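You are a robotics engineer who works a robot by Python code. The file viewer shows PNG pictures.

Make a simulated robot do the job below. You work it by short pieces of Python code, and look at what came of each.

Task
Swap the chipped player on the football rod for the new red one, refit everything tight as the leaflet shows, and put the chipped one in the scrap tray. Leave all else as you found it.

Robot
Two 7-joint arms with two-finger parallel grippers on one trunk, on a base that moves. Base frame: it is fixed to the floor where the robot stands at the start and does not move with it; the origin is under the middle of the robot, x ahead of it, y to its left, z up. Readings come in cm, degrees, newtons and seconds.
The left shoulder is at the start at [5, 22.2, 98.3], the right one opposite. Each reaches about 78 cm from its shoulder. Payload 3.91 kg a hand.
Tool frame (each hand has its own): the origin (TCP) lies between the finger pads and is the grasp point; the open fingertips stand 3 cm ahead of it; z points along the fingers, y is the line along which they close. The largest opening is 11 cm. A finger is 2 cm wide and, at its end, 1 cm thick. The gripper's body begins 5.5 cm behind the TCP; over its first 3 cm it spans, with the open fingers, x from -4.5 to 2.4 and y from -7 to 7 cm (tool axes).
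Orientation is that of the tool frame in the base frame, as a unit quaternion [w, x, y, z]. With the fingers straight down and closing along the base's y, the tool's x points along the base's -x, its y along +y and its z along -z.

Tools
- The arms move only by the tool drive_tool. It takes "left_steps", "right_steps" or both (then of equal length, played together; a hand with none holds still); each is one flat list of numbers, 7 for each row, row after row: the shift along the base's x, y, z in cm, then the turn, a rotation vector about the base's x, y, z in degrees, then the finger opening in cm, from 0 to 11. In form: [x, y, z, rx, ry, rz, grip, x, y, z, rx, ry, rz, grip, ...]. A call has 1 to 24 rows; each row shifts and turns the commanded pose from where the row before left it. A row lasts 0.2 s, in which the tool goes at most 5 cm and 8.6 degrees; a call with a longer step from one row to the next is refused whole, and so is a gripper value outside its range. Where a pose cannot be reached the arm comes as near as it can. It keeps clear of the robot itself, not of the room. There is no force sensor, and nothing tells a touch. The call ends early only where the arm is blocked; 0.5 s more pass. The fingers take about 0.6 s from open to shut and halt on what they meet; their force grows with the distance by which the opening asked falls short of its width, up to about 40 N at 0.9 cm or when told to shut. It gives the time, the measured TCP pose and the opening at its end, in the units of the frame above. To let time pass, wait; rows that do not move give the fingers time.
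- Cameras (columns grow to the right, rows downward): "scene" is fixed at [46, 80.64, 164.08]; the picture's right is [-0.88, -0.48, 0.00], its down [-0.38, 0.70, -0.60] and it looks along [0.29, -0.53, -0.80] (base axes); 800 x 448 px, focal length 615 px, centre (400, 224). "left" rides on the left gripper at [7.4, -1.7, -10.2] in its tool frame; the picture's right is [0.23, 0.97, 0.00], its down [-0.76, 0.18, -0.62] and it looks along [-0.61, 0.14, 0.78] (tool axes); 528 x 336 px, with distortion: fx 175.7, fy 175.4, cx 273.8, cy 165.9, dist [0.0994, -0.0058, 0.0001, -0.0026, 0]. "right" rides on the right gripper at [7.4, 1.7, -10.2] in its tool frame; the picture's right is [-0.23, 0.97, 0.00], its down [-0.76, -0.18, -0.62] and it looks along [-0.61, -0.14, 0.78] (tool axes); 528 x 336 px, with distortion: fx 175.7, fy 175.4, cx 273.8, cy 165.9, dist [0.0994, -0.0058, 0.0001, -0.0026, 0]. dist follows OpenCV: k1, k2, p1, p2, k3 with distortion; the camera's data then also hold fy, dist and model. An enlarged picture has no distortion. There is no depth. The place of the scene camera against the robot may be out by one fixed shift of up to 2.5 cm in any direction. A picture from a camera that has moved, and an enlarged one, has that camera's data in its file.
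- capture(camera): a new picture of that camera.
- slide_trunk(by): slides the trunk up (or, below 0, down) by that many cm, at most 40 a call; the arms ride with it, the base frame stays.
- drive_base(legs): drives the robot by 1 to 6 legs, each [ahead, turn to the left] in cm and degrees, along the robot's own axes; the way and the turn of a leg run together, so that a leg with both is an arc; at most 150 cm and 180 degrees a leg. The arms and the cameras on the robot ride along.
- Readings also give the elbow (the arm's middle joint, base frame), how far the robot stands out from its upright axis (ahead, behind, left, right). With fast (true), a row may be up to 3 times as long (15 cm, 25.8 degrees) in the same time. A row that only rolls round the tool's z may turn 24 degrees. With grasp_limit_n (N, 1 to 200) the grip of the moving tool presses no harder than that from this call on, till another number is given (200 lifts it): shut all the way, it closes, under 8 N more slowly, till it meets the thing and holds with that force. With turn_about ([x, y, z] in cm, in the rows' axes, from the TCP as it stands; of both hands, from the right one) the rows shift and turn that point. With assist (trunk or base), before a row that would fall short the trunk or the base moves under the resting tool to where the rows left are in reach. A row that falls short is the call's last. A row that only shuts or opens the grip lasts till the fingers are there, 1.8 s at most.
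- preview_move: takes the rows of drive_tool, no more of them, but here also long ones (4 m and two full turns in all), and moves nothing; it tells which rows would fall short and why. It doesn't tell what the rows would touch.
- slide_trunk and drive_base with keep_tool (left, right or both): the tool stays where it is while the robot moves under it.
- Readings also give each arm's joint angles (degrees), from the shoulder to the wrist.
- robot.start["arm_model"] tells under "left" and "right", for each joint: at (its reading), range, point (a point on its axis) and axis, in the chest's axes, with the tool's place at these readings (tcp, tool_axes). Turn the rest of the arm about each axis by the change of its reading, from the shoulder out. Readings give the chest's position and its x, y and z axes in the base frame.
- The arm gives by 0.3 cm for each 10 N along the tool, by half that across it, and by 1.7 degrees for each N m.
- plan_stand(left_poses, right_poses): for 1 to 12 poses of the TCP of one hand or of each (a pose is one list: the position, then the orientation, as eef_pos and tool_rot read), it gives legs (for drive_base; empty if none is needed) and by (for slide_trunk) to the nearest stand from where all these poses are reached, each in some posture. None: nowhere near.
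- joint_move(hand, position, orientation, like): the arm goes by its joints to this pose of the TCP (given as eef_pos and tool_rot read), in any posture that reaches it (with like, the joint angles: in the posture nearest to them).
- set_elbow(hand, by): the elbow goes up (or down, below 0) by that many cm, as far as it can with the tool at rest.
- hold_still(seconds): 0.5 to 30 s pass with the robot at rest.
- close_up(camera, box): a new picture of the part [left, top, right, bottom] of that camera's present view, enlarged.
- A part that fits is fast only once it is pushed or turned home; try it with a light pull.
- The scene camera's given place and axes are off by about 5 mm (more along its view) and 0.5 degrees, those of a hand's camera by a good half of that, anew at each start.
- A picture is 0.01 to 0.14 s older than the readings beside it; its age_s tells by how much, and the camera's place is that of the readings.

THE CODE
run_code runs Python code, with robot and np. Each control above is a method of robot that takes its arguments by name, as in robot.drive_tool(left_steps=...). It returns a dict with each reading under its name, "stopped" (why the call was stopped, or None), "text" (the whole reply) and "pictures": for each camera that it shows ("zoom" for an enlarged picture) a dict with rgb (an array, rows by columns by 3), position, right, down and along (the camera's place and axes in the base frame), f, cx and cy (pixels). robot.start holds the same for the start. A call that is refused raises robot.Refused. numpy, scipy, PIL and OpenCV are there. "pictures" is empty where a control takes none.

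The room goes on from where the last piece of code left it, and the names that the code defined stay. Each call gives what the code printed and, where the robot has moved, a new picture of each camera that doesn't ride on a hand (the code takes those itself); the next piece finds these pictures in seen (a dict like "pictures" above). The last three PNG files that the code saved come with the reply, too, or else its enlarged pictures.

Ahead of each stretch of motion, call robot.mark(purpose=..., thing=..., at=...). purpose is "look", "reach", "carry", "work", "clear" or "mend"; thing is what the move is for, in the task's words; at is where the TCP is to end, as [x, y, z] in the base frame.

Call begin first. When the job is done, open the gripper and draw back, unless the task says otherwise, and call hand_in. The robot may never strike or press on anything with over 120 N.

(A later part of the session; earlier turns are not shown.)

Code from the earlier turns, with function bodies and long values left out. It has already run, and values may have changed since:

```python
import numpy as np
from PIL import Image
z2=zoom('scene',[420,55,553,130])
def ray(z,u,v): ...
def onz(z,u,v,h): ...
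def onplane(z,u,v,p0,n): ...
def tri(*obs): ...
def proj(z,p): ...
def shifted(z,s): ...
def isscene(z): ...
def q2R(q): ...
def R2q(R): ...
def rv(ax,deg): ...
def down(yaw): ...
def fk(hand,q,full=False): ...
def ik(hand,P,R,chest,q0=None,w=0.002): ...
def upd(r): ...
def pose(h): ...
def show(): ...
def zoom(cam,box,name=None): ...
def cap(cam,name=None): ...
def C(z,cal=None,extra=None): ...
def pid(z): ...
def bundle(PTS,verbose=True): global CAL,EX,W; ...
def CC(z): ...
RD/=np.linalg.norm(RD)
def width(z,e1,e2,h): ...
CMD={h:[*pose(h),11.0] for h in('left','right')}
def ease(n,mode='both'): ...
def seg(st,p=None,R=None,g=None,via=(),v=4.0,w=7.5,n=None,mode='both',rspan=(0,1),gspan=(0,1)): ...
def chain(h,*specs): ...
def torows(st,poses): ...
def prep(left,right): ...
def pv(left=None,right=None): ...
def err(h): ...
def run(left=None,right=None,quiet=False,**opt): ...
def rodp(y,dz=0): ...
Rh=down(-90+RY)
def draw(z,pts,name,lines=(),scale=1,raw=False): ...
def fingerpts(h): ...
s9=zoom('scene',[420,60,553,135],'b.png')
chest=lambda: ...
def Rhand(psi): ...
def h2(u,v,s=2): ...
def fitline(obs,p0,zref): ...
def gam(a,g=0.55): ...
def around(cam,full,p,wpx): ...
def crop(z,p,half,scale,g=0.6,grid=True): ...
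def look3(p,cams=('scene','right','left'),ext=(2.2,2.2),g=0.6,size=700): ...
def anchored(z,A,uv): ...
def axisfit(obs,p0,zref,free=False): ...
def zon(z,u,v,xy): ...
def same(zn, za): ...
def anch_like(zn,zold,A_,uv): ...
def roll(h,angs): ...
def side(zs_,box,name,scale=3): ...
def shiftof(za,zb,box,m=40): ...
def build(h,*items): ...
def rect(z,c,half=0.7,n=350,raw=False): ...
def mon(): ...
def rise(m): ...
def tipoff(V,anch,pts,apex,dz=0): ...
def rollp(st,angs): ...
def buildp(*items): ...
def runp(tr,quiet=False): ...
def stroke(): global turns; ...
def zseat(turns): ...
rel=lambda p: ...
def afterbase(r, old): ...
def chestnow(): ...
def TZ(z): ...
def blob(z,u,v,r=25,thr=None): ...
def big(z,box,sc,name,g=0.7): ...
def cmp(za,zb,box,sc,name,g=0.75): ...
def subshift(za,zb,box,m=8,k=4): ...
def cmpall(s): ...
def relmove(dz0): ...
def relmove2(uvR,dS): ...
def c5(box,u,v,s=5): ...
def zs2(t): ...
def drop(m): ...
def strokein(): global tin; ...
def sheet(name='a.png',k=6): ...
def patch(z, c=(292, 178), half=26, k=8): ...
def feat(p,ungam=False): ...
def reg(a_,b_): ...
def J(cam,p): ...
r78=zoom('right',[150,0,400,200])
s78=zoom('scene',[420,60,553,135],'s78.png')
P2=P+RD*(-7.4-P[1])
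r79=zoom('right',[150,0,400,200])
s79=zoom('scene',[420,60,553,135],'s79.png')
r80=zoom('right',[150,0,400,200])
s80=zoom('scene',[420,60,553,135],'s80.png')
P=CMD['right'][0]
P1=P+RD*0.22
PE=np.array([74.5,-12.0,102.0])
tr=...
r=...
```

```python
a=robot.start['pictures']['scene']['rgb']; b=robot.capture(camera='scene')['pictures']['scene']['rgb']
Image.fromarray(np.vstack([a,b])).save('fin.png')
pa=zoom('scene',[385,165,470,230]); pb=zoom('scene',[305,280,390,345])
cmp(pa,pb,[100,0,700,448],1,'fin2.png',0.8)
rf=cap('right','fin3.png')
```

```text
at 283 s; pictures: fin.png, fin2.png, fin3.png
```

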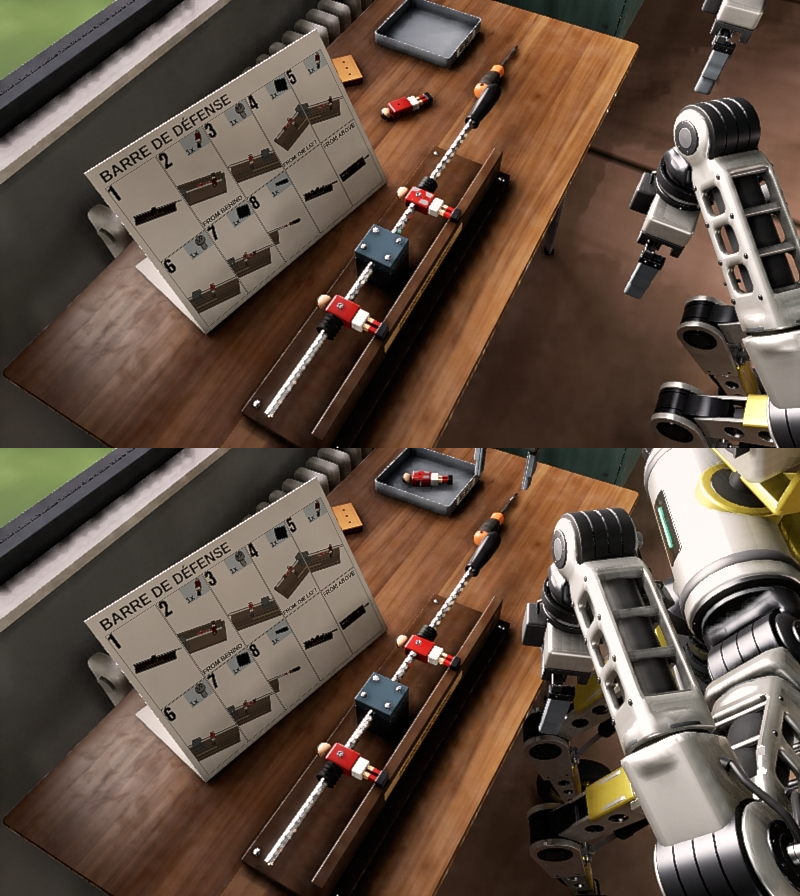

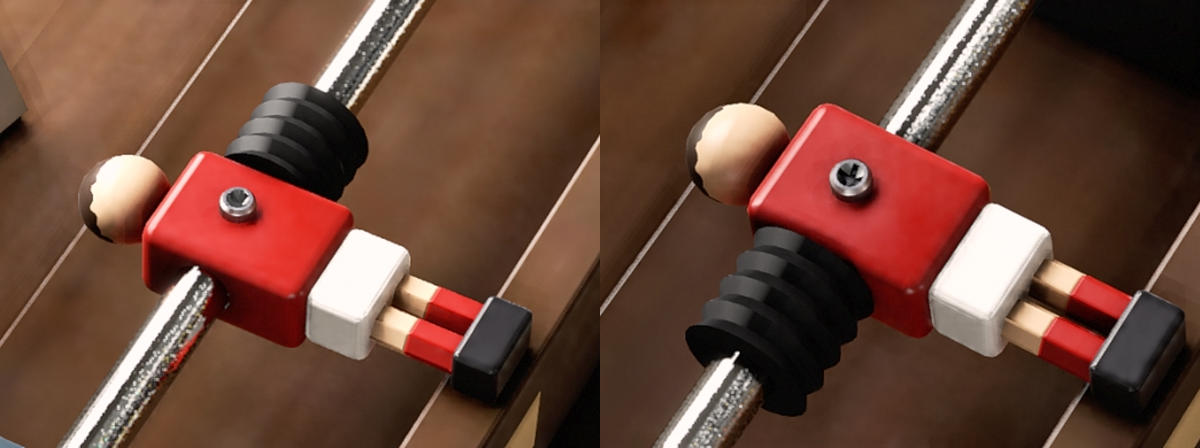

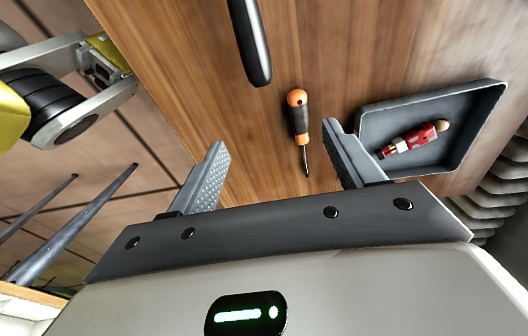

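Request:
hand_in()

```text
Handed in.
```

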